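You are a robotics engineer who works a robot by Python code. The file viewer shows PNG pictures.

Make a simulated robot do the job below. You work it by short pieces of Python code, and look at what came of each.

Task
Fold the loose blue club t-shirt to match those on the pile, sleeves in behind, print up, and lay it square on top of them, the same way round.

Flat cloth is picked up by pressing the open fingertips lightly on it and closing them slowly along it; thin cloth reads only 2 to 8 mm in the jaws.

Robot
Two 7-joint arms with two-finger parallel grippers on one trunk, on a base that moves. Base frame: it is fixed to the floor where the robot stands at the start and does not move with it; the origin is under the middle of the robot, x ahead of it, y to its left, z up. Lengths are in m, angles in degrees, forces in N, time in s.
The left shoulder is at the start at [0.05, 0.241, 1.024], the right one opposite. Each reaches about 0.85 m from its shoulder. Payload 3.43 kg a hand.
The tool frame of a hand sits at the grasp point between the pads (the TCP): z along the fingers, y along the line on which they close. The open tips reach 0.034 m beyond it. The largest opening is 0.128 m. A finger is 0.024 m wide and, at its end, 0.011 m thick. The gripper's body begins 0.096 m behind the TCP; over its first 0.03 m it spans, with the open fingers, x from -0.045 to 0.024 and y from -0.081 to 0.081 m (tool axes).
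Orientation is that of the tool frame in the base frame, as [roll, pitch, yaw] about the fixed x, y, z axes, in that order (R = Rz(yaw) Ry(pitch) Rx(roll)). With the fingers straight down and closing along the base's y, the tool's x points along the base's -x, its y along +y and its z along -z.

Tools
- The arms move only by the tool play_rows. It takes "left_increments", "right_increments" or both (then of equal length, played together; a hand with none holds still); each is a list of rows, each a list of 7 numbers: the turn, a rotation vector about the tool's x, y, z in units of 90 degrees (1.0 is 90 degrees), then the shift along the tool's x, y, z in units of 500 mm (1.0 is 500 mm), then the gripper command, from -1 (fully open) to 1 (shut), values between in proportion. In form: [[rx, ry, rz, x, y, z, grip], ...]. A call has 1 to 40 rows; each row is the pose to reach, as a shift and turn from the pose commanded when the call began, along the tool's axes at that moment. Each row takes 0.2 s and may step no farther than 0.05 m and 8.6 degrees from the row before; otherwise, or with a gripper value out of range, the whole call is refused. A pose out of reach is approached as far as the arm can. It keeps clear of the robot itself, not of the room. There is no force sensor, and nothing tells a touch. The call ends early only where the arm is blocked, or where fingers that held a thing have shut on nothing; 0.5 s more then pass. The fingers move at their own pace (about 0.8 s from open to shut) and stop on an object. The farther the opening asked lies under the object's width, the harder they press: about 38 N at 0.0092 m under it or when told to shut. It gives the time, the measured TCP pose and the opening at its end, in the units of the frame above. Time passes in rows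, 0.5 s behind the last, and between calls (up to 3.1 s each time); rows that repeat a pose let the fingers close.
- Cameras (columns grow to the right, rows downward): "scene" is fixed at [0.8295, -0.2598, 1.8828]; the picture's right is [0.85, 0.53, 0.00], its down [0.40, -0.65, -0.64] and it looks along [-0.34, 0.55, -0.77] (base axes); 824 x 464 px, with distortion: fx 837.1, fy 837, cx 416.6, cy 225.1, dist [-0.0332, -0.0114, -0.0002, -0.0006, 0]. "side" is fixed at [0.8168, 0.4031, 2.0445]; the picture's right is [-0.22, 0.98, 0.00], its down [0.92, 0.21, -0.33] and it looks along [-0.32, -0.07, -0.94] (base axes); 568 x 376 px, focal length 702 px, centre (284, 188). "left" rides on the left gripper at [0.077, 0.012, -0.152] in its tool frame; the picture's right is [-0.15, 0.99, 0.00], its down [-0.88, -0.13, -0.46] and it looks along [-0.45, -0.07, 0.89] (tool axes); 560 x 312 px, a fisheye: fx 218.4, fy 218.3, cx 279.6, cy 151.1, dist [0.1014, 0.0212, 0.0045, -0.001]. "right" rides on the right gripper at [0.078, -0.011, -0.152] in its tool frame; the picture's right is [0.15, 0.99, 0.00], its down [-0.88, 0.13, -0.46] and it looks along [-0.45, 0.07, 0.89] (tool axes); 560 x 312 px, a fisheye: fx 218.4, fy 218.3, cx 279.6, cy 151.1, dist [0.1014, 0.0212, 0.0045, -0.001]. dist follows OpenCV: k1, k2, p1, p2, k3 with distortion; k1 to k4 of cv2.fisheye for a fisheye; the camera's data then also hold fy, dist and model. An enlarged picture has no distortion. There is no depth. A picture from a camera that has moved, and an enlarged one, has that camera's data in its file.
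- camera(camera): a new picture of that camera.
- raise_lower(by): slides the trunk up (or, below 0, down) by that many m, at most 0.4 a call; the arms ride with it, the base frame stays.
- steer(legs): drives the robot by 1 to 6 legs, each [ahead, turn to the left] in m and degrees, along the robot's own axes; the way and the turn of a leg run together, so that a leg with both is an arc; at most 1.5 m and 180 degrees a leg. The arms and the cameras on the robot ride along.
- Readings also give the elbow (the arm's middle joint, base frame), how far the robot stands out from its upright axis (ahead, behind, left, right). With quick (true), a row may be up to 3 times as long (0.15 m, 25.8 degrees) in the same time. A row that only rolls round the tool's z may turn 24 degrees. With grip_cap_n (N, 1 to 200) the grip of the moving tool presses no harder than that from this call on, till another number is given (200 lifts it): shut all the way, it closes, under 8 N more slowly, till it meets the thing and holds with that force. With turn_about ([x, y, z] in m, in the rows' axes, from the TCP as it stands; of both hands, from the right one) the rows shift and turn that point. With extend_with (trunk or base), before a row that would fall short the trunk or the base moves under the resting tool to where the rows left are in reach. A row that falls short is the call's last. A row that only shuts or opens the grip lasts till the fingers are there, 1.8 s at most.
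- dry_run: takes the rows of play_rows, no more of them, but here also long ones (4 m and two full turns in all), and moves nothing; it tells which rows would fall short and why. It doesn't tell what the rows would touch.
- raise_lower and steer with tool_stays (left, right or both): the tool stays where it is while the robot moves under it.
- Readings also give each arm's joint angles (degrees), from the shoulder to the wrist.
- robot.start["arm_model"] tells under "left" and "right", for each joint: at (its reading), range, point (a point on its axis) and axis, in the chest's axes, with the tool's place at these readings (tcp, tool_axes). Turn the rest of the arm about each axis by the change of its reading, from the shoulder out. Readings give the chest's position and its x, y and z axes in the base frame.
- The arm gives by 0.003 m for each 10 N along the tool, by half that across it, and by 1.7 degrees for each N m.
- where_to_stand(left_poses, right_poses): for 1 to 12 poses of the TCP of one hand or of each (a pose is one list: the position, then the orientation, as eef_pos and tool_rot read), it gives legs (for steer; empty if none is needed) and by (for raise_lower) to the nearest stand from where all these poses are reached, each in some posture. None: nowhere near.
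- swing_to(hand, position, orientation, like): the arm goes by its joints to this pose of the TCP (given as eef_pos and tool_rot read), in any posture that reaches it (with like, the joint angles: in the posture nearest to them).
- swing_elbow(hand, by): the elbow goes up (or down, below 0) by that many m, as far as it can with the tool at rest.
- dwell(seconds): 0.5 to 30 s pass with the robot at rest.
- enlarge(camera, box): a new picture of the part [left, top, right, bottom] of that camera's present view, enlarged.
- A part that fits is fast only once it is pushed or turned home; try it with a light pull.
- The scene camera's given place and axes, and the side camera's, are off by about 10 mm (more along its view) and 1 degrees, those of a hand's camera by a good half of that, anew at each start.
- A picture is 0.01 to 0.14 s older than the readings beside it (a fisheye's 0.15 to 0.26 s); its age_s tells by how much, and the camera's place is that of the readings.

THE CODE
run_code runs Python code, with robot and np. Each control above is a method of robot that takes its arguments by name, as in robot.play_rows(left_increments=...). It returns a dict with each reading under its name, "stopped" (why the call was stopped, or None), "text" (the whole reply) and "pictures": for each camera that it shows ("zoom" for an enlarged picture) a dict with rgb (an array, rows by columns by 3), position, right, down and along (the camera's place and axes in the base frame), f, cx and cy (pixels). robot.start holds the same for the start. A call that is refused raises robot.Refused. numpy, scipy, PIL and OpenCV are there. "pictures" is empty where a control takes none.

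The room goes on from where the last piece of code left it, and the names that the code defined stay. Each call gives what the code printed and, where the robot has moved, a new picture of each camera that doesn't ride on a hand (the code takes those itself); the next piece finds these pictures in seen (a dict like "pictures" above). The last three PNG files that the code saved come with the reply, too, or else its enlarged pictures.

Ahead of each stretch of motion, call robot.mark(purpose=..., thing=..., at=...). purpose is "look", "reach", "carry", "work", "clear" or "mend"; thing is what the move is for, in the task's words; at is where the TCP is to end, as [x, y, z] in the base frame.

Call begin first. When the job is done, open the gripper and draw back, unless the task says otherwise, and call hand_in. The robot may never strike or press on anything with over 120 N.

Request:
begin()

```text
The code runs in /workdir/runs/start0.
time: 0.0
left_eef_pos: [0.2558, 0.2718, 1.0928]
left_tool_rot: [180.0, 0.0, -179.9]
left_finger_gap: 0.1279
left_joint angles: [6.7, 132.2, 37.8, 113.2, -31.6, 103.7, -136.3]
left_elbow: [0.04, 0.463, 1.241]
right_eef_pos: [0.3682, 0.0555, 1.072]
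right_tool_rot: [179.9, 0.0, 180.0]
right_finger_gap: 0.1279
right_joint angles: [139.0, -0.5, -100.4, 71.1, -40.4, 97.2, -109.8]
right_elbow: [0.256, -0.219, 1.255]
trunk travel left (down, up): [-0.195, 0.206]
robot x, y, heading: [0.0003, -0.002, 0.2]
stands out: [0.41, 0.28, 0.54, 0.29]
chest position: [0.0, -0.0, 1.0236]
chest axes: [[1.0, 0.0, 0.0], [0.0, 1.0, 0.0], [0.0, 0.0, 1.0]]
at 0 s; pictures: scene, side
```

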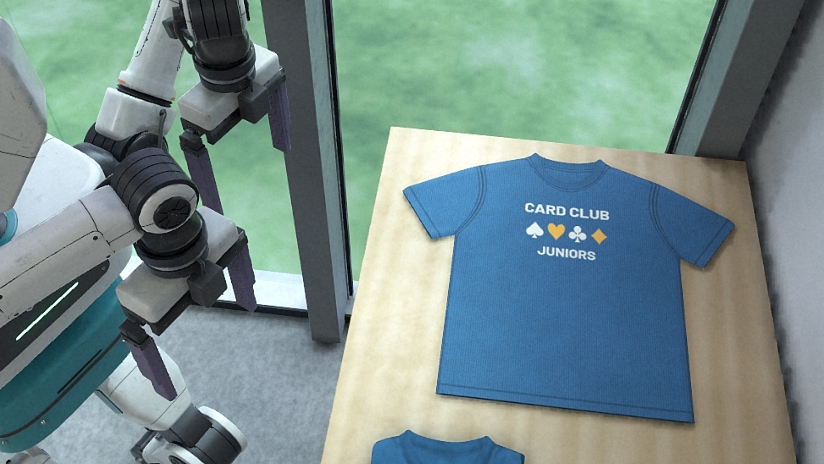

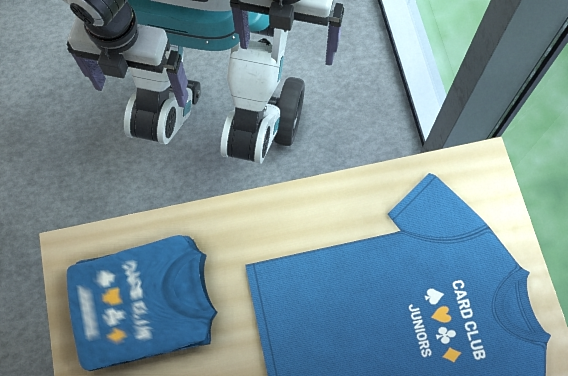

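```python
import numpy as np, cv2
from PIL import Image
s=robot.start
for k,v in s.items():
    if k not in('pictures','text'): print(k,v)
for n,p in s['pictures'].items():
    print(n,{k:v for k,v in p.items() if k!='rgb'})
    Image.fromarray(p['rgb']).resize((p['rgb'].shape[1]*2,p['rgb'].shape[0]*2),Image.LANCZOS).save(n+'0.png')
r=robot.enlarge(camera='side',box=[30,190,280,376])
print({k:v for k,v in r['pictures']['zoom'].items() if k!='rgb'}, r['pictures']['zoom']['rgb'].shape)
Image.fromarray(r['pictures']['zoom']['rgb']).save('pile0.png')
```

```text
stopped None
time 0.0
left_eef_pos [0.2558, 0.2718, 1.0928]
left_tool_rot [180.0, 0.0, -179.9]
left_finger_gap 0.1279
left_joint angles [6.7, 132.2, 37.8, 113.2, -31.6, 103.7, -136.3]
left_elbow [0.04, 0.463, 1.241]
right_eef_pos [0.3682, 0.0555, 1.072]
right_tool_rot [179.9, 0.0, 180.0]
right_finger_gap 0.1279
right_joint angles [139.0, -0.5, -100.4, 71.1, -40.4, 97.2, -109.8]
right_elbow [0.256, -0.219, 1.255]
trunk travel left (down, up) [-0.195, 0.206]
robot x, y, heading [0.0003, -0.002, 0.2]
stands out [0.41, 0.28, 0.54, 0.29]
chest position [0.0, -0.0, 1.0236]
chest axes [[1.0, 0.0, 0.0], [0.0, 1.0, 0.0], [0.0, 0.0, 1.0]]
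arm_model {'left': {'at': [6.68, 132.21, 37.81, 113.19, -31.65, 103.67, -136.33], 'range': [[-66.0, 170.0], [-23.0, 147.0], [-147.0, 147.0], [2.0, 144.0], [-164.0, 164.0], [-115.0, 115.0], [-172.0, 172.0]], 'point': [[0.05, 0.1768, 0.0], [0.05, 0.2412, 0.0], [0.0427, 0.31, 0.0621], [0.0404, 0.4625, 0.2177], [0.1123, 0.4086, 0.2569], [0.2558, 0.2718, 0.3052], [0.2558, 0.2718, 0.2502]], 'axis': [[0.0, -1.0, 0.0], [0.9932, 0.0, 0.1164], [0.0782, -0.7407, -0.6673], [0.677, 0.5308, -0.5099], [-0.7035, 0.6703, -0.2364], [0.6898, 0.724, 0.0], [0.0, 0.0, 1.0]], 'slides': [False, False, False, False, False, False, False], 'tcp': [0.2558, 0.2718, 0.0692], 'tool_axes': [[-1.0, -0.001, 0.0], [-0.001, 1.0, 0.0], [0.0, 0.0, -1.0]]}, 'right': {'at': [139.02, -0.53, -100.41, 71.1, -40.43, 97.18, -109.8], 'range': [[-66.0, 170.0], [-23.0, 147.0], [-147.0, 147.0], [2.0, 144.0], [-164.0, 164.0], [-115.0, 115.0], [-172.0, 172.0]], 'point': [[0.05, -0.1767, 0.0], [0.05, -0.2411, 0.0], [0.111, -0.2403, 0.0702], [0.2559, -0.2186, 0.2315], [0.2997, -0.1352, 0.2587], [0.3682, 0.0552, 0.2844], [0.3682, 0.0553, 0.2294]], 'axis': [[0.0, -1.0, 0.0], [0.755, 0.0, -0.6557], [0.6557, 0.0092, 0.7549], [-0.7436, 0.1807, 0.6437], [0.3359, 0.9334, 0.126], [-0.941, 0.3385, 0.0005], [-0.0001, 0.0011, -1.0]], 'slides': [False, False, False, False, False, False, False], 'tcp': [0.3682, 0.0555, 0.0484], 'tool_axes': [[-1.0, -0.0003, 0.0001], [-0.0003, 1.0, 0.0011], [-0.0001, 0.0011, -1.0]]}}
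scene {'position': array([ 0.8295, -0.2598,  1.8828]), 'right': array([0.8492, 0.5281, 0.    ]), 'down': array([ 0.4042, -0.6499, -0.6437]), 'along': array([-0.3399,  0.5466, -0.7653]), 'f': 837.1, 'cx': 416.6, 'cy': 225.1, 'fy': 837.0, 'dist': array([-0.0332, -0.0114, -0.0002, -0.0006,  0.    ]), 'model': 'radial', 'age_s': 0.029}
right {'position': array([0.2907, 0.0443, 1.2258]), 'right': array([-0.1447,  0.9895,  0.0018]), 'down': array([0.8809, 0.1281, 0.4555]), 'along': array([ 0.4505,  0.0675, -0.8902]), 'f': 218.4, 'cx': 279.6, 'cy': 151.1, 'fy': 218.3, 'dist': array([ 0.1014,  0.0212,  0.0045, -0.001 ]), 'model': 'fisheye', 'age_s': 0.225}
left {'position': array([0.1787, 0.2835, 1.2456]), 'right': array([1.474e-01, 9.891e-01, 5.000e-04]), 'down': array([ 0.8807, -0.1314,  0.4551]), 'along': array([ 0.4502, -0.0666, -0.8904]), 'f': 218.4, 'cx': 279.6, 'cy': 151.1, 'fy': 218.3, 'dist': array([ 0.1014,  0.0212,  0.0045, -0.001 ]), 'model': 'fisheye', 'age_s': 0.234}
side {'position': array([0.8168, 0.4031, 2.0445]), 'right': array([-0.2214,  0.9752,  0.    ]), 'down': array([ 0.9209,  0.2091, -0.3289]), 'along': array([-0.3208, -0.0728, -0.9444]), 'f': 701.6, 'cx': 284.0, 'cy': 188.0, 'age_s': 0.032}
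{'position': array([0.8168, 0.4031, 2.0445]), 'right': array([-0.2214,  0.9752,  0.    ]), 'down': array([ 0.9209,  0.2091, -0.3289]), 'along': array([-0.3208, -0.0728, -0.9444]), 'f': 1418.3, 'cx': 544.8, 'cy': -4.0, 'age_s': 0.032} (376, 568, 3)
at 0 s; pictures: left0.png, side0.png, pile0.png
```

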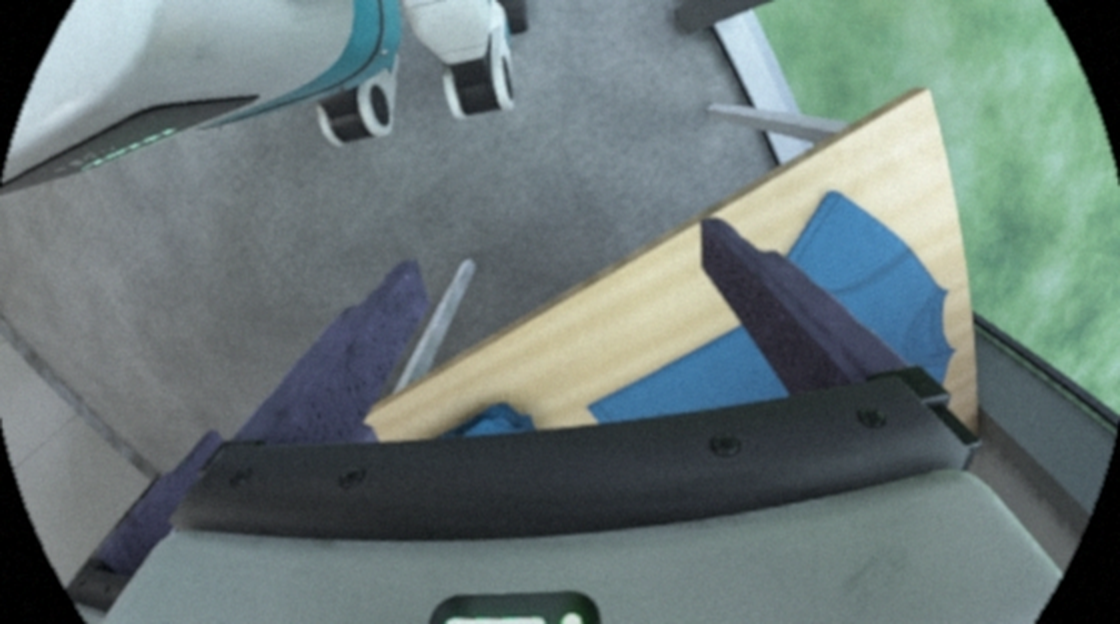

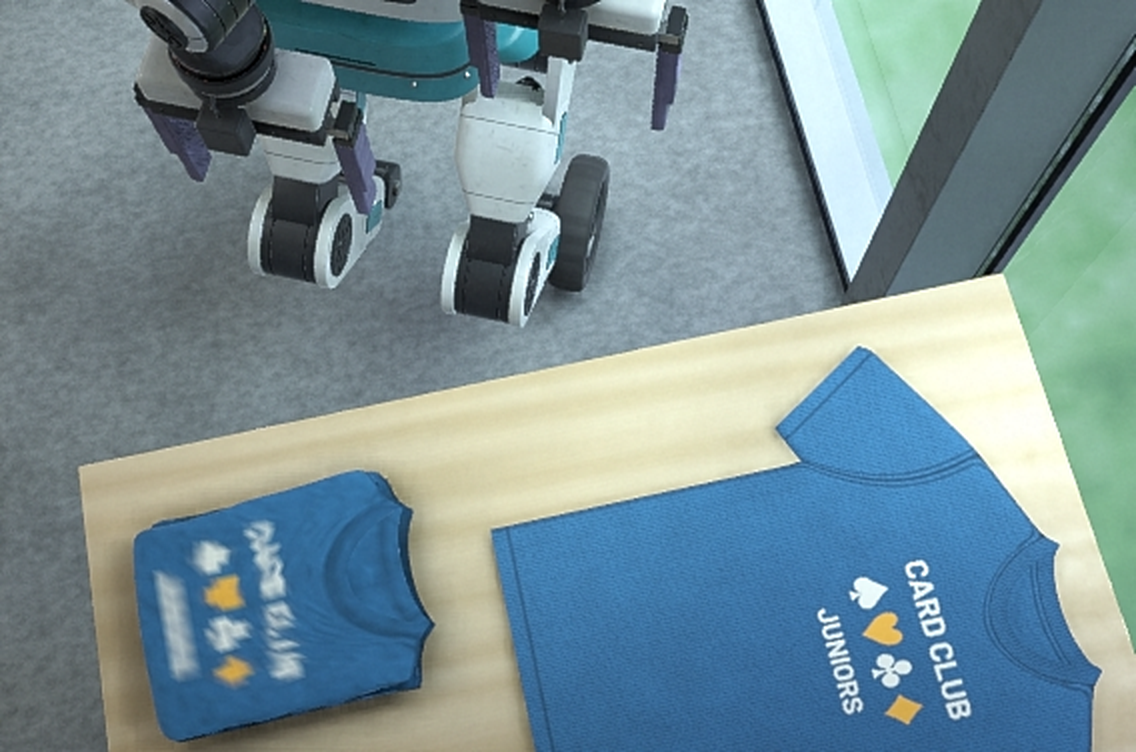

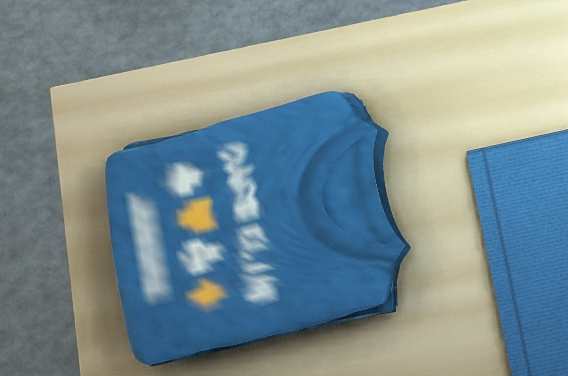

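View /workdir/runs/start0/scene0.png

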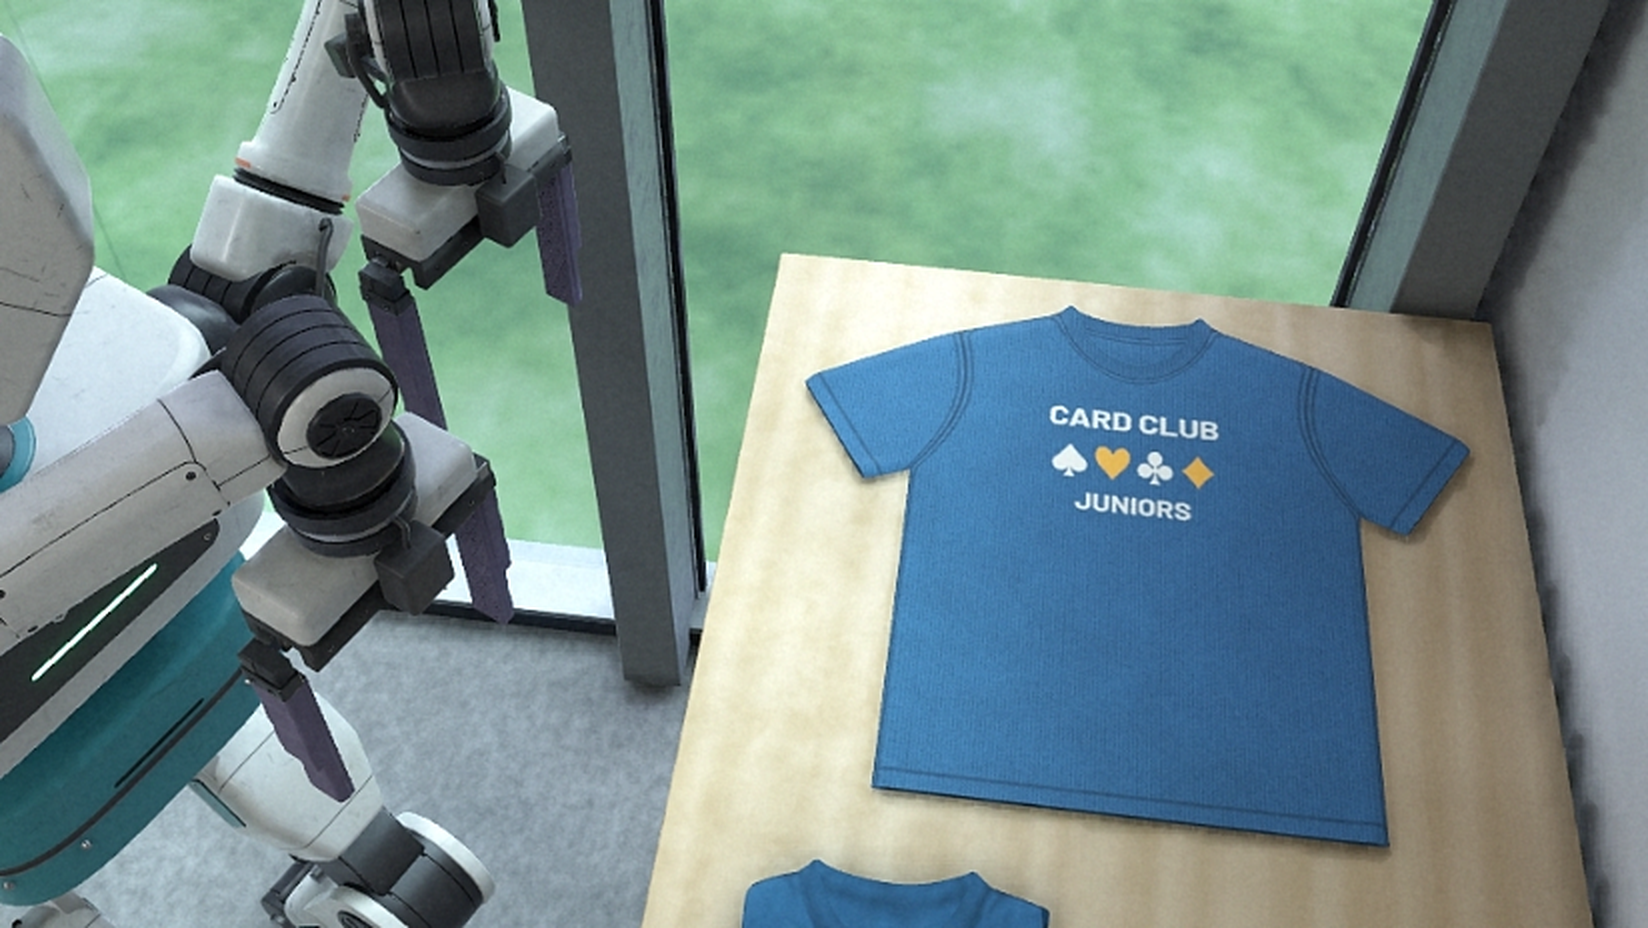

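View /workdir/runs/start0/right0.png

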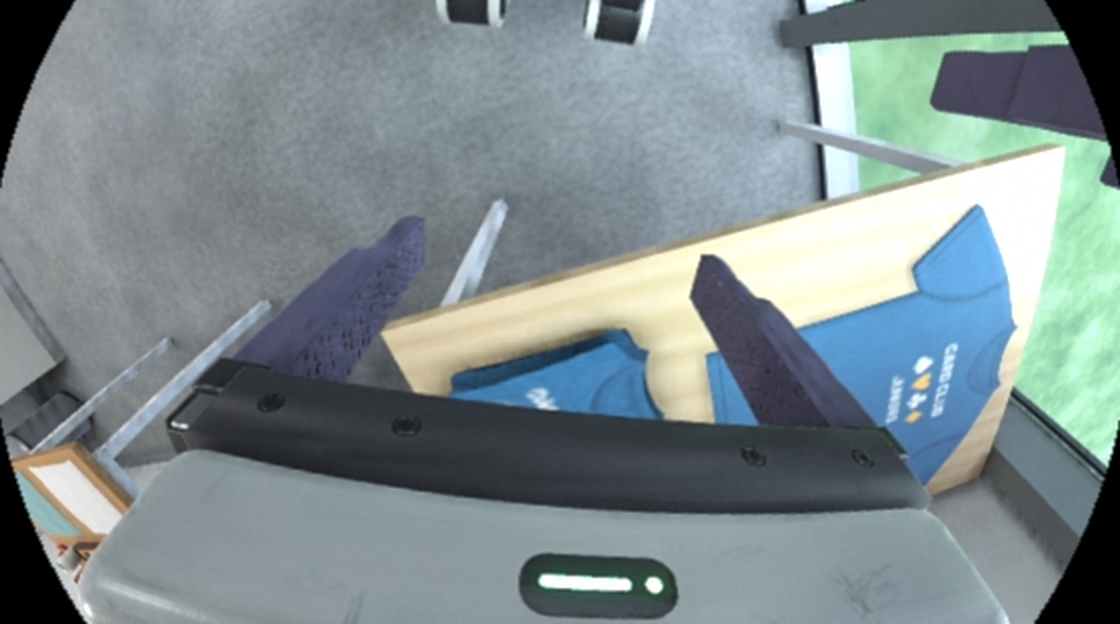

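```python
def ray(p,u,v):
    m=p.get('model')
    fx=p['f']; fy=p.get('fy',fx)
    K=np.array([[fx,0,p['cx']],[0,fy,p['cy']],[0,0,1.]])
    pt=np.array([[[u,v]]],float)
    if m=='radial': x,y=cv2.undistortPoints(pt,K,np.array(p['dist']))[0,0]
    elif m=='fisheye':
        xd=(u-p['cx'])/fx; yd=(v-p['cy'])/fy; rd=np.hypot(xd,yd); k=p['dist']; th=rd
        for i in range(30):
            f=th*(1+k[0]*th**2+k[1]*th**4+k[2]*th**6+k[3]*th**8)-rd
            df=1+3*k[0]*th**2+5*k[1]*th**4+7*k[2]*th**6+9*k[3]*th**8
            th-=f/df
        d=np.array(p['right'])*np.sin(th)*xd/max(rd,1e-9)+np.array(p['down'])*np.sin(th)*yd/max(rd,1e-9)+np.array(p['along'])*np.cos(th)
        return np.array(p['position']),d/np.linalg.norm(d)
    else: x,y=(u-p['cx'])/fx,(v-p['cy'])/fy
    d=np.array(p['right'])*x+np.array(p['down'])*y+np.array(p['along'])
    return np.array(p['position']),d/np.linalg.norm(d)
def proj(p,X):
    X=np.atleast_2d(np.array(X,float)); R=np.array([p['right'],p['down'],p['along']])
    c=(X-np.array(p['position']))@R.T
    fx=p['f']; fy=p.get('fy',fx); m=p.get('model')
    if m=='fisheye':
        r=np.hypot(c[:,0],c[:,1]); th=np.arctan2(r,c[:,2]); k=p['dist']
        td=th*(1+k[0]*th**2+k[1]*th**4+k[2]*th**6+k[3]*th**8)
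        x=td*c[:,0]/np.maximum(r,1e-9); y=td*c[:,1]/np.maximum(r,1e-9)
    else:
        x=c[:,0]/c[:,2]; y=c[:,1]/c[:,2]
        if m=='radial':
            k1,k2,p1,p2,k3=p['dist']; r2=x*x+y*y; g=1+k1*r2+k2*r2**2+k3*r2**3
            x,y=x*g+2*p1*x*y+p2*(r2+2*x*x), y*g+p1*(r2+2*y*y)+2*p2*x*y
    return np.stack([fx*x+p['cx'],fy*y+p['cy']],1)
def onz(p,u,v,z):
    o,d=ray(p,u,v); return o+d*(z-o[2])/d[2]
def tri(*obs):
    A=np.zeros((3,3));b=np.zeros(3);rs=[]
    for p,u,v in obs:
        o,d=ray(p,u,v);M=np.eye(3)-np.outer(d,d);A+=M;b+=M@o;rs.append((o,M))
    X=np.linalg.solve(A,b); return X,[round(float(np.linalg.norm(M@(X-o))),4) for o,M in rs]
np.set_printoptions(precision=4,suppress=True,linewidth=160)
P0=s['pictures']; sc,sd,lc,rc=P0['scene'],P0['side'],P0['left'],P0['right']
pts={'tablecorner':((781,253),(1003,274),(930,88),(1063,146)),
'sleeveTop':((806,382),(864,346),(835,191),(979,205)),
'sleeveBot':((864,478),(777,428),None,(913,269)),
'armpit':((909,469),(801,461),None,(920,291)),
'hemL':((873,788),(492,529),(588,406),(707,354)),
'collarL':((1071,306),(1058,544),(949,290),(1017,326)),
'collarR':((1201,319),(1101,672),(953,351),(1000,386)),
'heart':((1112,463),(882,629),None,None),
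'diamond':((1198,472),(904,709),None,None),
'pileCollarL':((817,860),(412,511),None,None),
'pileCollarR':((974,872),(434,626),None,None),
'tablecorner2':(None,(79,466),(366,418),(381,326))}
for n,o in pts.items():
    ob=[(p,(q[0]-.5)/2,(q[1]-.5)/2) for p,q in zip((sc,sd,lc,rc),o) if q]
    print(n,tri(*ob), tri(*ob[:2]))
```

```text
tablecorner (array([0.1936, 0.6892, 0.8   ]), [0.013, 0.0063, 0.0081, 0.0082]) (array([0.1887, 0.692 , 0.7993]), [0.0093, 0.0093])
sleeveTop (array([0.3007, 0.5664, 0.8056]), [0.0115, 0.0071, 0.0086, 0.0063]) (array([0.2901, 0.5738, 0.7903]), [0.0077, 0.0077])
sleeveBot (array([0.3945, 0.5036, 0.7985]), [0.0091, 0.0064, 0.0038]) (array([0.39  , 0.507 , 0.7914]), [0.0073, 0.0073])
armpit (array([0.4211, 0.5311, 0.7991]), [0.0085, 0.0061, 0.0032]) (array([0.4176, 0.5341, 0.7932]), [0.007, 0.007])
hemL (array([0.5493, 0.2638, 0.8033]), [0.0104, 0.009, 0.0073, 0.0032]) (array([0.5409, 0.2689, 0.7765]), [0.0058, 0.0058])
collarL (array([0.4504, 0.7684, 0.805 ]), [0.0069, 0.0046, 0.0083, 0.0082]) (array([0.4473, 0.7725, 0.8012]), [0.0052, 0.0052])
collarR (array([0.5572, 0.8151, 0.806 ]), [0.0063, 0.0053, 0.008, 0.0071]) (array([0.5534, 0.8223, 0.7993]), [0.0043, 0.0043])
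heart (array([0.5573, 0.6307, 0.7935]), [0.0044, 0.0044]) (array([0.5573, 0.6307, 0.7935]), [0.0044, 0.0044])
diamond (array([0.6228, 0.6597, 0.7941]), [0.0038, 0.0038]) (array([0.6228, 0.6597, 0.7941]), [0.0038, 0.0038])
pileCollarL (array([0.5413, 0.1939, 0.7868]), [0.0076, 0.0076]) (array([0.5413, 0.1939, 0.7868]), [0.0076, 0.0076])
pileCollarR (array([0.6407, 0.2415, 0.7938]), [0.0066, 0.0066]) (array([0.6407, 0.2415, 0.7938]), [0.0066, 0.0066])
tablecorner2 (array([ 0.5822, -0.1176,  0.762 ]), [0.0139, 0.0326, 0.0224]) (array([ 0.5792, -0.1052,  0.761 ]), [0.0222, 0.0222])
at 0 s; pictures: none, as the robot has not moved
```

```python
def zoom(cam,box,name=None,sc=2):
    p=robot.enlarge(camera=cam,box=box)['pictures']['zoom']
    if name: Image.fromarray(p['rgb']).resize((p['rgb'].shape[1]*sc,p['rgb'].shape[0]*sc),Image.LANCZOS).save(name)
    return p
Z={}
Z['a']=zoom('scene',[90,110,330,410],'za.png')
Z['b']=zoom('side',[60,0,360,130],'zb.png')
Z['c']=zoom('scene',[340,400,560,464],'zc.png')
for k,p in Z.items(): print(k,{kk:v for kk,v in p.items() if kk!='rgb'},p['rgb'].shape)
```

```text
a {'position': array([ 0.8295, -0.2598,  1.8828]), 'right': array([0.8492, 0.5281, 0.    ]), 'down': array([ 0.4042, -0.6499, -0.6437]), 'along': array([-0.3399,  0.5466, -0.7653]), 'f': 1275.0, 'cx': 667.1, 'cy': 176.1, 'age_s': 0.029} (460, 824, 3)
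b {'position': array([0.8168, 0.4031, 2.0445]), 'right': array([-0.2214,  0.9752,  0.    ]), 'down': array([ 0.9209,  0.2091, -0.3289]), 'along': array([-0.3208, -0.0728, -0.9444]), 'f': 1328.4, 'cx': 424.1, 'cy': 355.9, 'age_s': 0.032} (376, 568, 3)
c {'position': array([ 0.8295, -0.2598,  1.8828]), 'right': array([0.8492, 0.5281, 0.    ]), 'down': array([ 0.4042, -0.6499, -0.6437]), 'along': array([-0.3399,  0.5466, -0.7653]), 'f': 3122.7, 'cx': 286.5, 'cy': -452.3, 'age_s': 0.029} (460, 824, 3)
at 0 s; pictures: za.png, zb.png, zc.png
```

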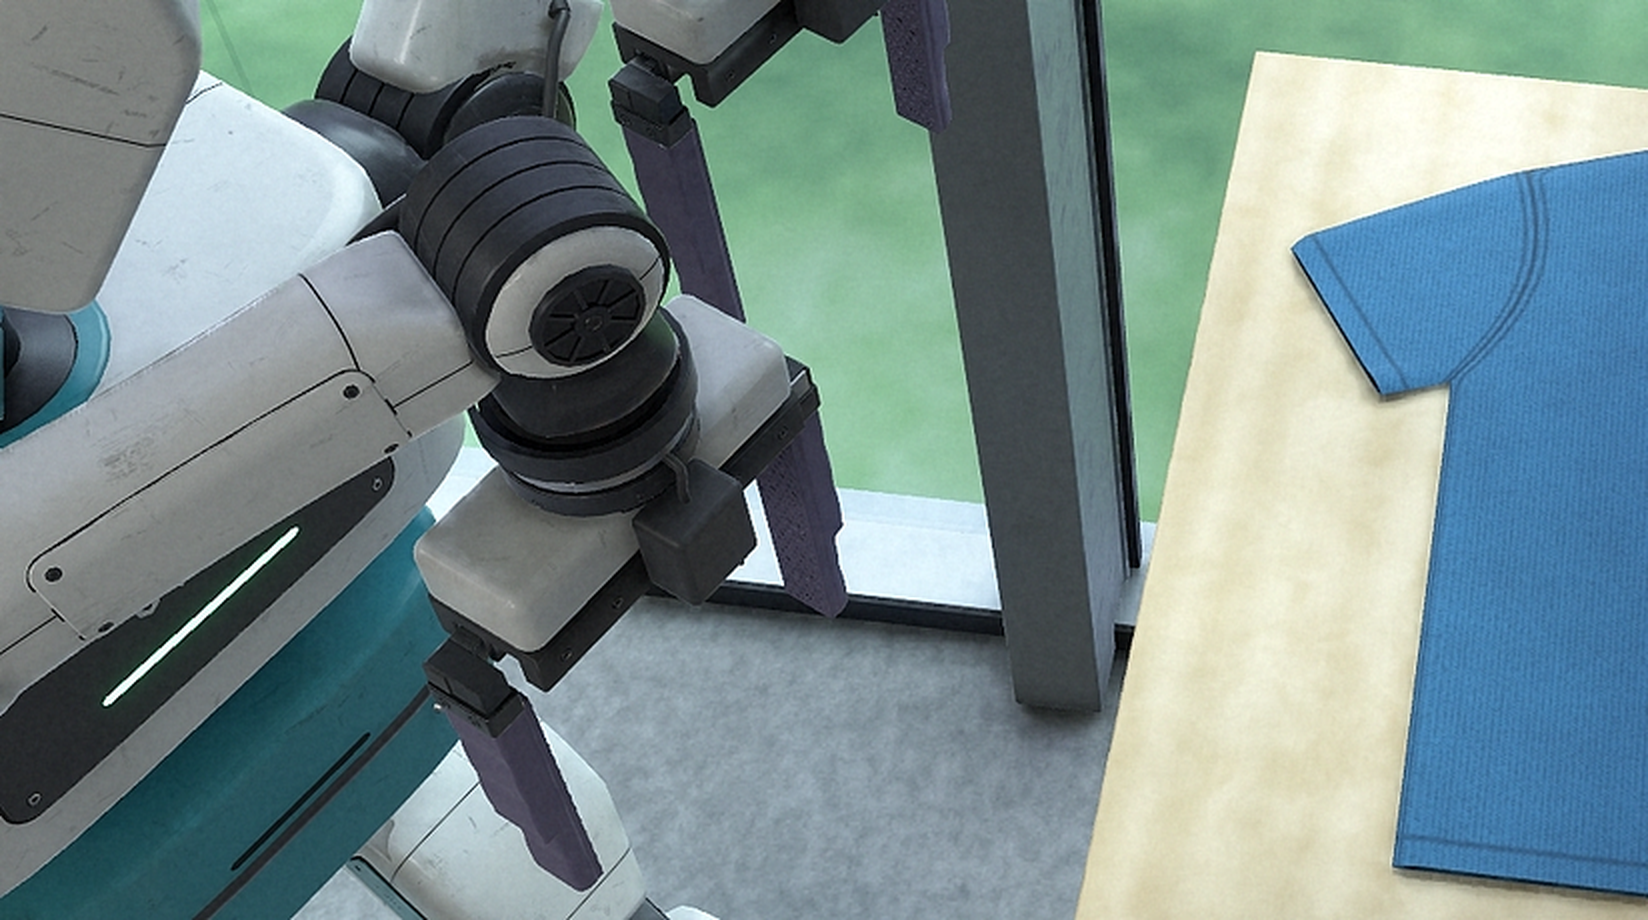

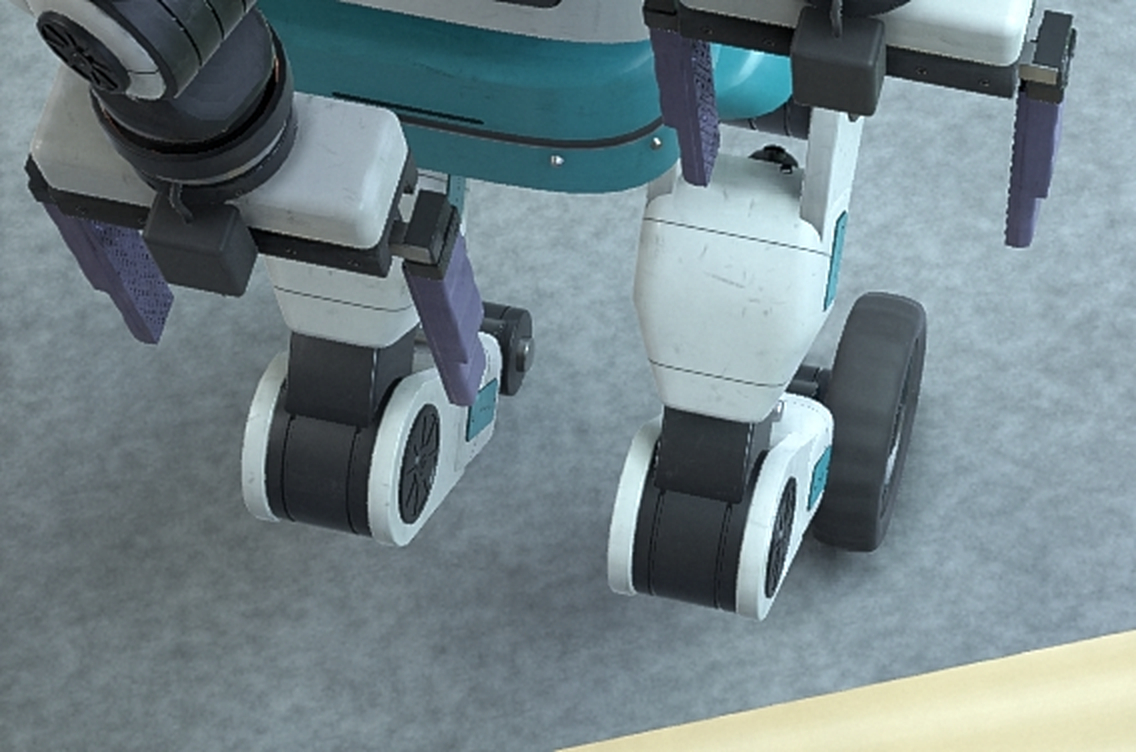

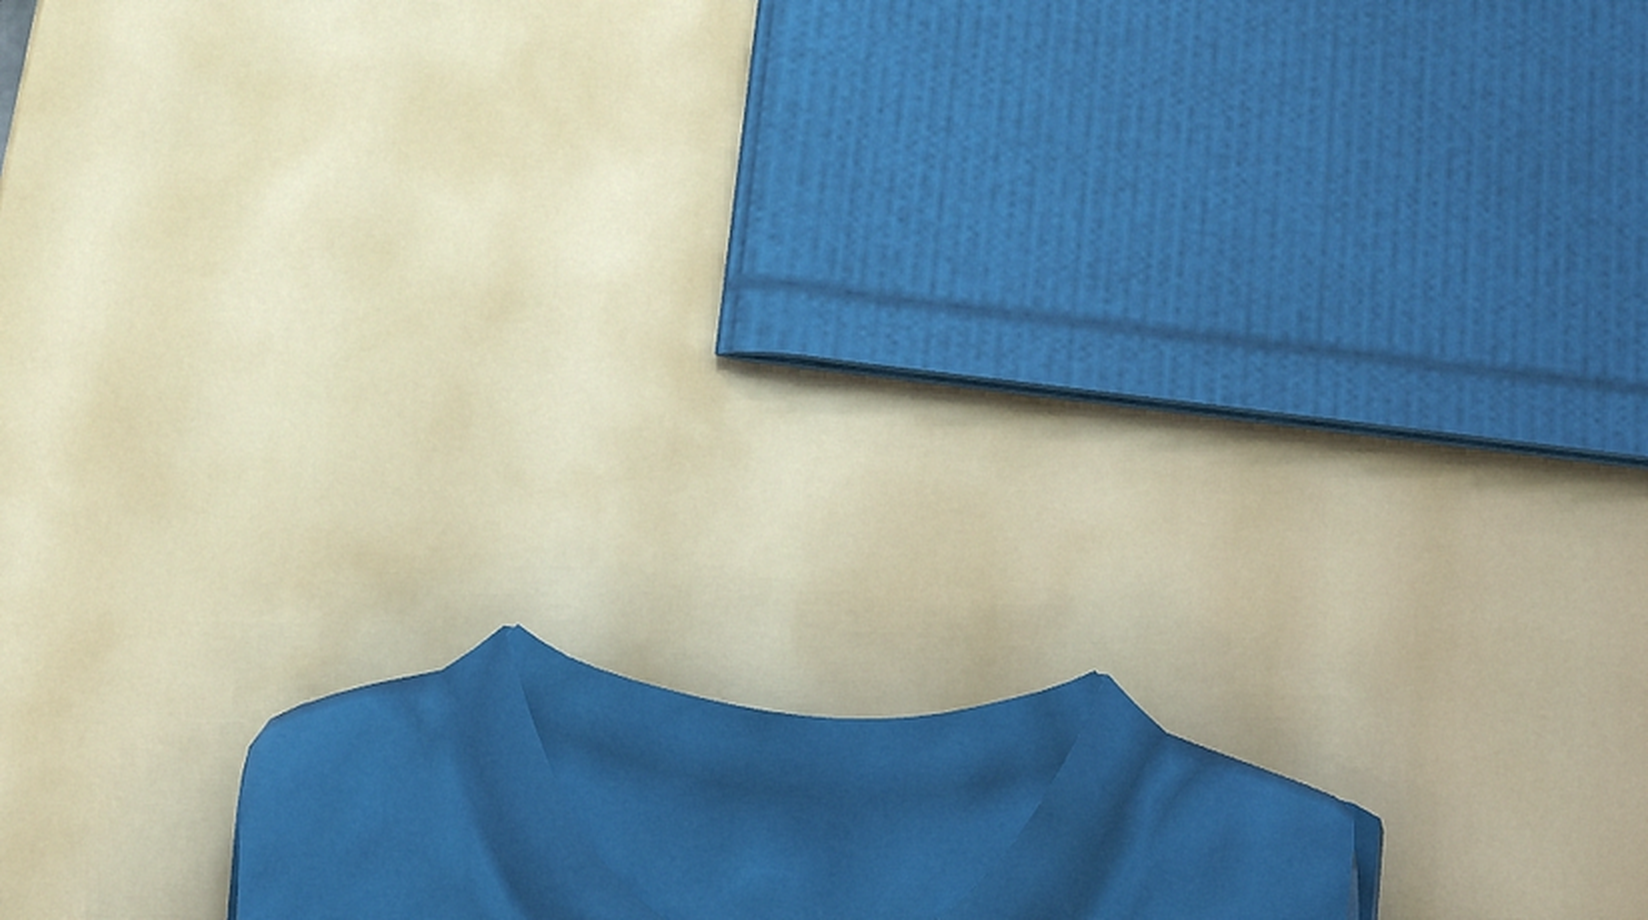

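```python
from scipy.spatial.transform import Rotation as Rot
from scipy.optimize import least_squares
def Rof(rpy): return Rot.from_euler('xyz',rpy,degrees=True).as_matrix()
def toolpt(r,h,q): return np.array(r[h+'_eef_pos'])+Rof(r[h+'_tool_rot'])@np.array(q)
def corr(p,c):
    q=dict(p); R=np.array([p['right'],p['down'],p['along']])
    R2=Rot.from_rotvec(c[3:]).as_matrix()@R
    q['position']=np.array(p['position'])+R.T@c[:3]; q['right'],q['down'],q['along']=R2
    return q
h2=lambda q:((q[0]-.5)/2,(q[1]-.5)/2)
known=[] # cam name, pic, uv, X
def kn(cam,p,uv,h,q): known.append((cam,p,h2(uv),toolpt(s,h,q)))
kn('scene',Z['a'],(583,891),'right',[-.012,-.075,.034]);kn('scene',Z['a'],(601,880),'right',[-.012,-.064,.034]);kn('scene',Z['a'],(535,866),'right',[.012,-.075,.034])
kn('scene',Z['a'],(835,617),'right',[-.012,.064,.034]);kn('scene',Z['a'],(847,605),'right',[-.012,.075,.034]);kn('scene',Z['a'],(785,588),'right',[.012,.064,.034])
kn('scene',Z['a'],(936,132),'left',[-.012,.064,.034]);kn('scene',Z['a'],(950,122),'left',[-.012,.075,.034]);kn('scene',Z['a'],(896,113),'left',[.012,.064,.034])
kn('side',Z['b'],(137,340),'right',[-.012,-.075,.034]);kn('side',Z['b'],(157,344),'right',[-.012,-.064,.034])
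kn('side',Z['b'],(450,402),'right',[-.012,.064,.034]);kn('side',Z['b'],(472,406),'right',[-.012,.075,.034])
kn('side',Z['b'],(685,181),'left',[-.012,-.075,.034]);kn('side',Z['b'],(708,185),'left',[-.012,-.064,.034])
kn('side',Z['b'],(1006,243),'left',[-.012,.064,.034]);kn('side',Z['b'],(1030,247),'left',[-.012,.075,.034])
for cam,p,uv,X in known: print(cam,np.array(uv)-proj(p,X)[0])
obs=[] # name, cam, pic, uv, sigma
for n,o in pts.items():
    if n.startswith('pile'): continue
    for cam,q in zip(('scene','side','left','right'),o):
        if q: obs.append((n,cam,P0[cam],h2(q),0.6 if cam in('scene','side') else 1.0))
def BA(obs,known,hts,verbose=True):
    names=sorted({o[0] for o in obs}); cams=['scene','side','left','right']
    X0=np.array([onz(next(o for o in obs if o[0]==n)[2],*next(o for o in obs if o[0]==n)[3],0.795) for n in names])
    def res(x):
        C=dict(zip(cams,x[:24].reshape(4,6))); zt=x[24]; X=dict(zip(names,x[25:].reshape(-1,3))); r=[]
        for c in cams:
            k=1 if c in('scene','side') else .55
            r+=list(C[c][:3]/(k*np.array([.007,.007,.012])))+list(C[c][3:]/(k*np.radians(.7)))
        for cam,p,uv,Xk in known: r+=list((proj(corr(p,C[cam]),Xk)[0]-uv)/2.0)
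        for n,cam,p,uv,sg in obs: r+=list((proj(corr(p,C[cam]),X[n])[0]-uv)/sg)
        for n in names:
            h=hts(n)
            if h is not None: r.append((X[n][2]-zt-h)/.001)
        return np.array(r)
    o=least_squares(res,np.r_[np.zeros(24),.795,X0.ravel()],loss='soft_l1',x_scale=.01)
    x=o.x; cov=np.linalg.inv(o.jac.T@o.jac)
    C=dict(zip(cams,x[:24].reshape(4,6))); X=dict(zip(names,x[25:].reshape(-1,3)))
    if verbose:
        print('cost',o.cost,'zt',x[24],np.sqrt(cov[24,24]))
        for c in cams: print(c,C[c][:3],np.degrees(C[c][3:]))
        for n in names: print(n,X[n],[(cam,np.round(proj(corr(p,C[cam]),X[n])[0]-uv,1).tolist()) for nn,cam,p,uv,sg in obs if nn==n])
    return C,x[24],X
hts=lambda n: 0 if n.startswith('table') else (None if n.startswith('pile') else 0.004)
C,zt,XB=BA(obs,known,hts)
```

```text
scene [-27.0567 -13.1394]
scene [-28.197   -7.0845]
scene [-26.4101 -10.013 ]
scene [-20.3078 -14.252 ]
scene [-22.9826 -10.367 ]
scene [-21.5435 -15.3854]
scene [-18.6888 -17.243 ]
scene [-19.0367 -14.8162]
scene [-17.4434 -16.7225]
side [17.7398  2.5853]
side [15.2971  2.0042]
side [15.6615  0.6904]
side [13.9859  0.061 ]
side [12.4455  0.0204]
side [11.2977 -0.4955]
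side [11.7936 -1.0362]
side [10.9162 -1.5978]
cost 39.24471530791485 zt 0.7923734988533189 0.003680538007068346
scene [0.0067 0.0034 0.0202] [ 0.4448 -0.3523  0.2894]
side [-0.0047  0.0016 -0.0101] [ 0.0338  0.3338 -0.3907]
left [-0.001  -0.0004 -0.002 ] [0.1805 0.9875 0.4777]
right [-0.0029  0.0043  0.0039] [ 0.1302  0.1669 -0.1772]
armpit [0.4327 0.5244 0.7967] [('scene', [0.0, 0.2]), ('side', [0.3, -0.1]), ('right', [-0.7, -0.3])]
collarL [0.46   0.7647 0.7963] [('scene', [-0.3, -0.1]), ('side', [0.1, 0.1]), ('left', [-0.3, 0.2]), ('right', [-0.1, 1.0])]
collarR [0.5663 0.813  0.7962] [('scene', [0.3, -0.1]), ('side', [-0.2, -0.2]), ('left', [1.1, -0.4]), ('right', [-0.1, 0.2])]
diamond [0.6356 0.6489 0.7965] [('scene', [-0.0, 0.2]), ('side', [0.1, -0.0])]
heart [0.5709 0.6199 0.7964] [('scene', [-0.1, 0.0]), ('side', [0.0, 0.1])]
hemL [0.5578 0.2587 0.7967] [('scene', [-0.1, -0.0]), ('side', [-0.2, 0.3]), ('left', [1.2, -2.2]), ('right', [-0.3, -0.3])]
sleeveBot [0.4061 0.497  0.7966] [('scene', [0.0, 0.0]), ('side', [0.1, 0.0]), ('right', [-0.5, -0.4])]
sleeveTop [0.3082 0.5631 0.7962] [('scene', [0.2, -1.0]), ('side', [-0.5, 0.3]), ('left', [-0.8, -0.5]), ('right', [0.2, -0.4])]
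tablecorner [0.2021 0.6856 0.7922] [('scene', [-0.1, 0.4]), ('side', [0.2, -0.3]), ('left', [0.1, 1.0]), ('right', [1.1, 0.4])]
tablecorner2 [ 0.5805 -0.1324  0.7918] [('side', [0.2, -0.2]), ('left', [-14.1, 6.3]), ('right', [0.2, 0.9])]
at 0 s; pictures: none, as the robot has not moved
```

```python
obs=[o for o in obs if not(o[0]=='tablecorner2' and o[1]=='left')]
C,zt,XB=BA(obs,known,hts,False); print(zt)
e=XB['tablecorner']-XB['tablecorner2']; TH=np.arctan2(e[1],e[0])-np.pi/2; print(np.degrees(TH),np.linalg.norm(e))
U=np.array([np.cos(TH),np.sin(TH),0]); V=np.array([-np.sin(TH),np.cos(TH),0]); EZ=np.array([0,0,1.])
def T(X): X=np.array(X); return np.array([X@U,X@V,X[2]])
def W(u,v,z): return u*U+v*V+z*EZ
def cc(p,cam): return corr(p,C[cam])
def ortho(p,z,ur=(0.42,1.25),vr=(-0.45,0.62),res=0.001,grid=True):
    # image: up = +u (away from the robot), left = +v
    us=np.arange(ur[1],ur[0],-res); vs=np.arange(vr[1],vr[0],-res)
    UU,VV=np.meshgrid(us,vs,indexing='ij'); X=UU[...,None]*U+VV[...,None]*V+z*EZ
    uv=proj(p,X.reshape(-1,3)).reshape(len(us),len(vs),2).astype(np.float32)
    im=cv2.remap(np.ascontiguousarray(p['rgb']),uv[...,0],uv[...,1],cv2.INTER_CUBIC)
    if grid:
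        ov=im.copy()
        for u in np.arange(np.ceil(ur[0]*20)/20,ur[1],.05):
            r=int(round((ur[1]-u)/res)); cv2.line(ov,(0,r),(im.shape[1],r),(255,0,0),1); cv2.putText(im,'%.2f'%u,(2,r-2),0,.45,(255,0,0),1);cv2.putText(ov,'%.2f'%u,(2,r-2),0,.45,(255,0,0),1)
        for v in np.arange(np.ceil(vr[0]*20)/20,vr[1],.05):
            c=int(round((vr[1]-v)/res)); cv2.line(ov,(c,0),(c,im.shape[0]),(255,0,0),1); cv2.putText(im,'%.2f'%v,(c+2,12),0,.4,(255,0,0),1);cv2.putText(ov,'%.2f'%v,(c+2,12),0,.4,(255,0,0),1)
        im=(im*.65+ov*.35).astype(np.uint8)
    return im
def save(im,n): Image.fromarray(im).save(n)
save(ortho(cc(sc,'scene'),zt+.004,res=.0008),'o1.png'); save(ortho(cc(sd,'side'),zt+.004,res=.0008),'o2.png')
for n,X in XB.items(): print(n,T(X))
for n,q in {'hemR':(1389,847),'armpitR':(1360,519),'sleeveBotR':(1409,536),'sleeveTopR':(1470,449),'shL':(962,331),'shR':(1312,367),'neckL':(1060,313),'neckR':(1216,333),'tablefar':(1491,323)}.items():
    print(n,T(onz(cc(sc,'scene'),*h2(q),zt+.004)))
for n in('pileCollarL','pileCollarR'):
    X,e=tri((cc(sc,'scene'),*h2(pts[n][0])),(cc(sd,'side'),*h2(pts[n][1]))); print(n,T(X),e)
zoom('side',[150,225,245,290],'p1.png'); 
```

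```text
0.7936150636145132
24.824828110325136 0.9010771042779477
armpit [0.6134 0.2939 0.7979]
collarL [0.7389 0.5005 0.7975]
collarR [0.8557 0.4998 0.7975]
diamond [0.8497 0.3219 0.7977]
heart [0.7788 0.3226 0.7977]
hemL [0.6153 0.0006 0.7977]
sleeveBot [0.5777 0.2801 0.7978]
sleeveTop [0.5167 0.3811 0.7975]
tablecorner [0.472  0.5365 0.7935]
tablecorner2 [ 0.472  -0.3646  0.7934]
hemR [ 0.9783 -0.0004  0.7976]
armpitR [0.9796 0.2902 0.7976]
sleeveBotR [1.0177 0.2779 0.7976]
sleeveTopR [1.0778 0.3772 0.7976]
shL [0.6449 0.4565 0.7976]
shR [0.9507 0.4539 0.7976]
neckL [0.73   0.4903 0.7976]
neckR [0.8682 0.484  0.7976]
tablefar [1.1145 0.5297 0.7976]
pileCollarL [ 0.585  -0.0664  0.8107] [0.0012, 0.0012]
pileCollarR [ 0.6923 -0.065   0.8169] [0.0019, 0.0019]
at 0 s; pictures: o1.png, o2.png, p1.png
```

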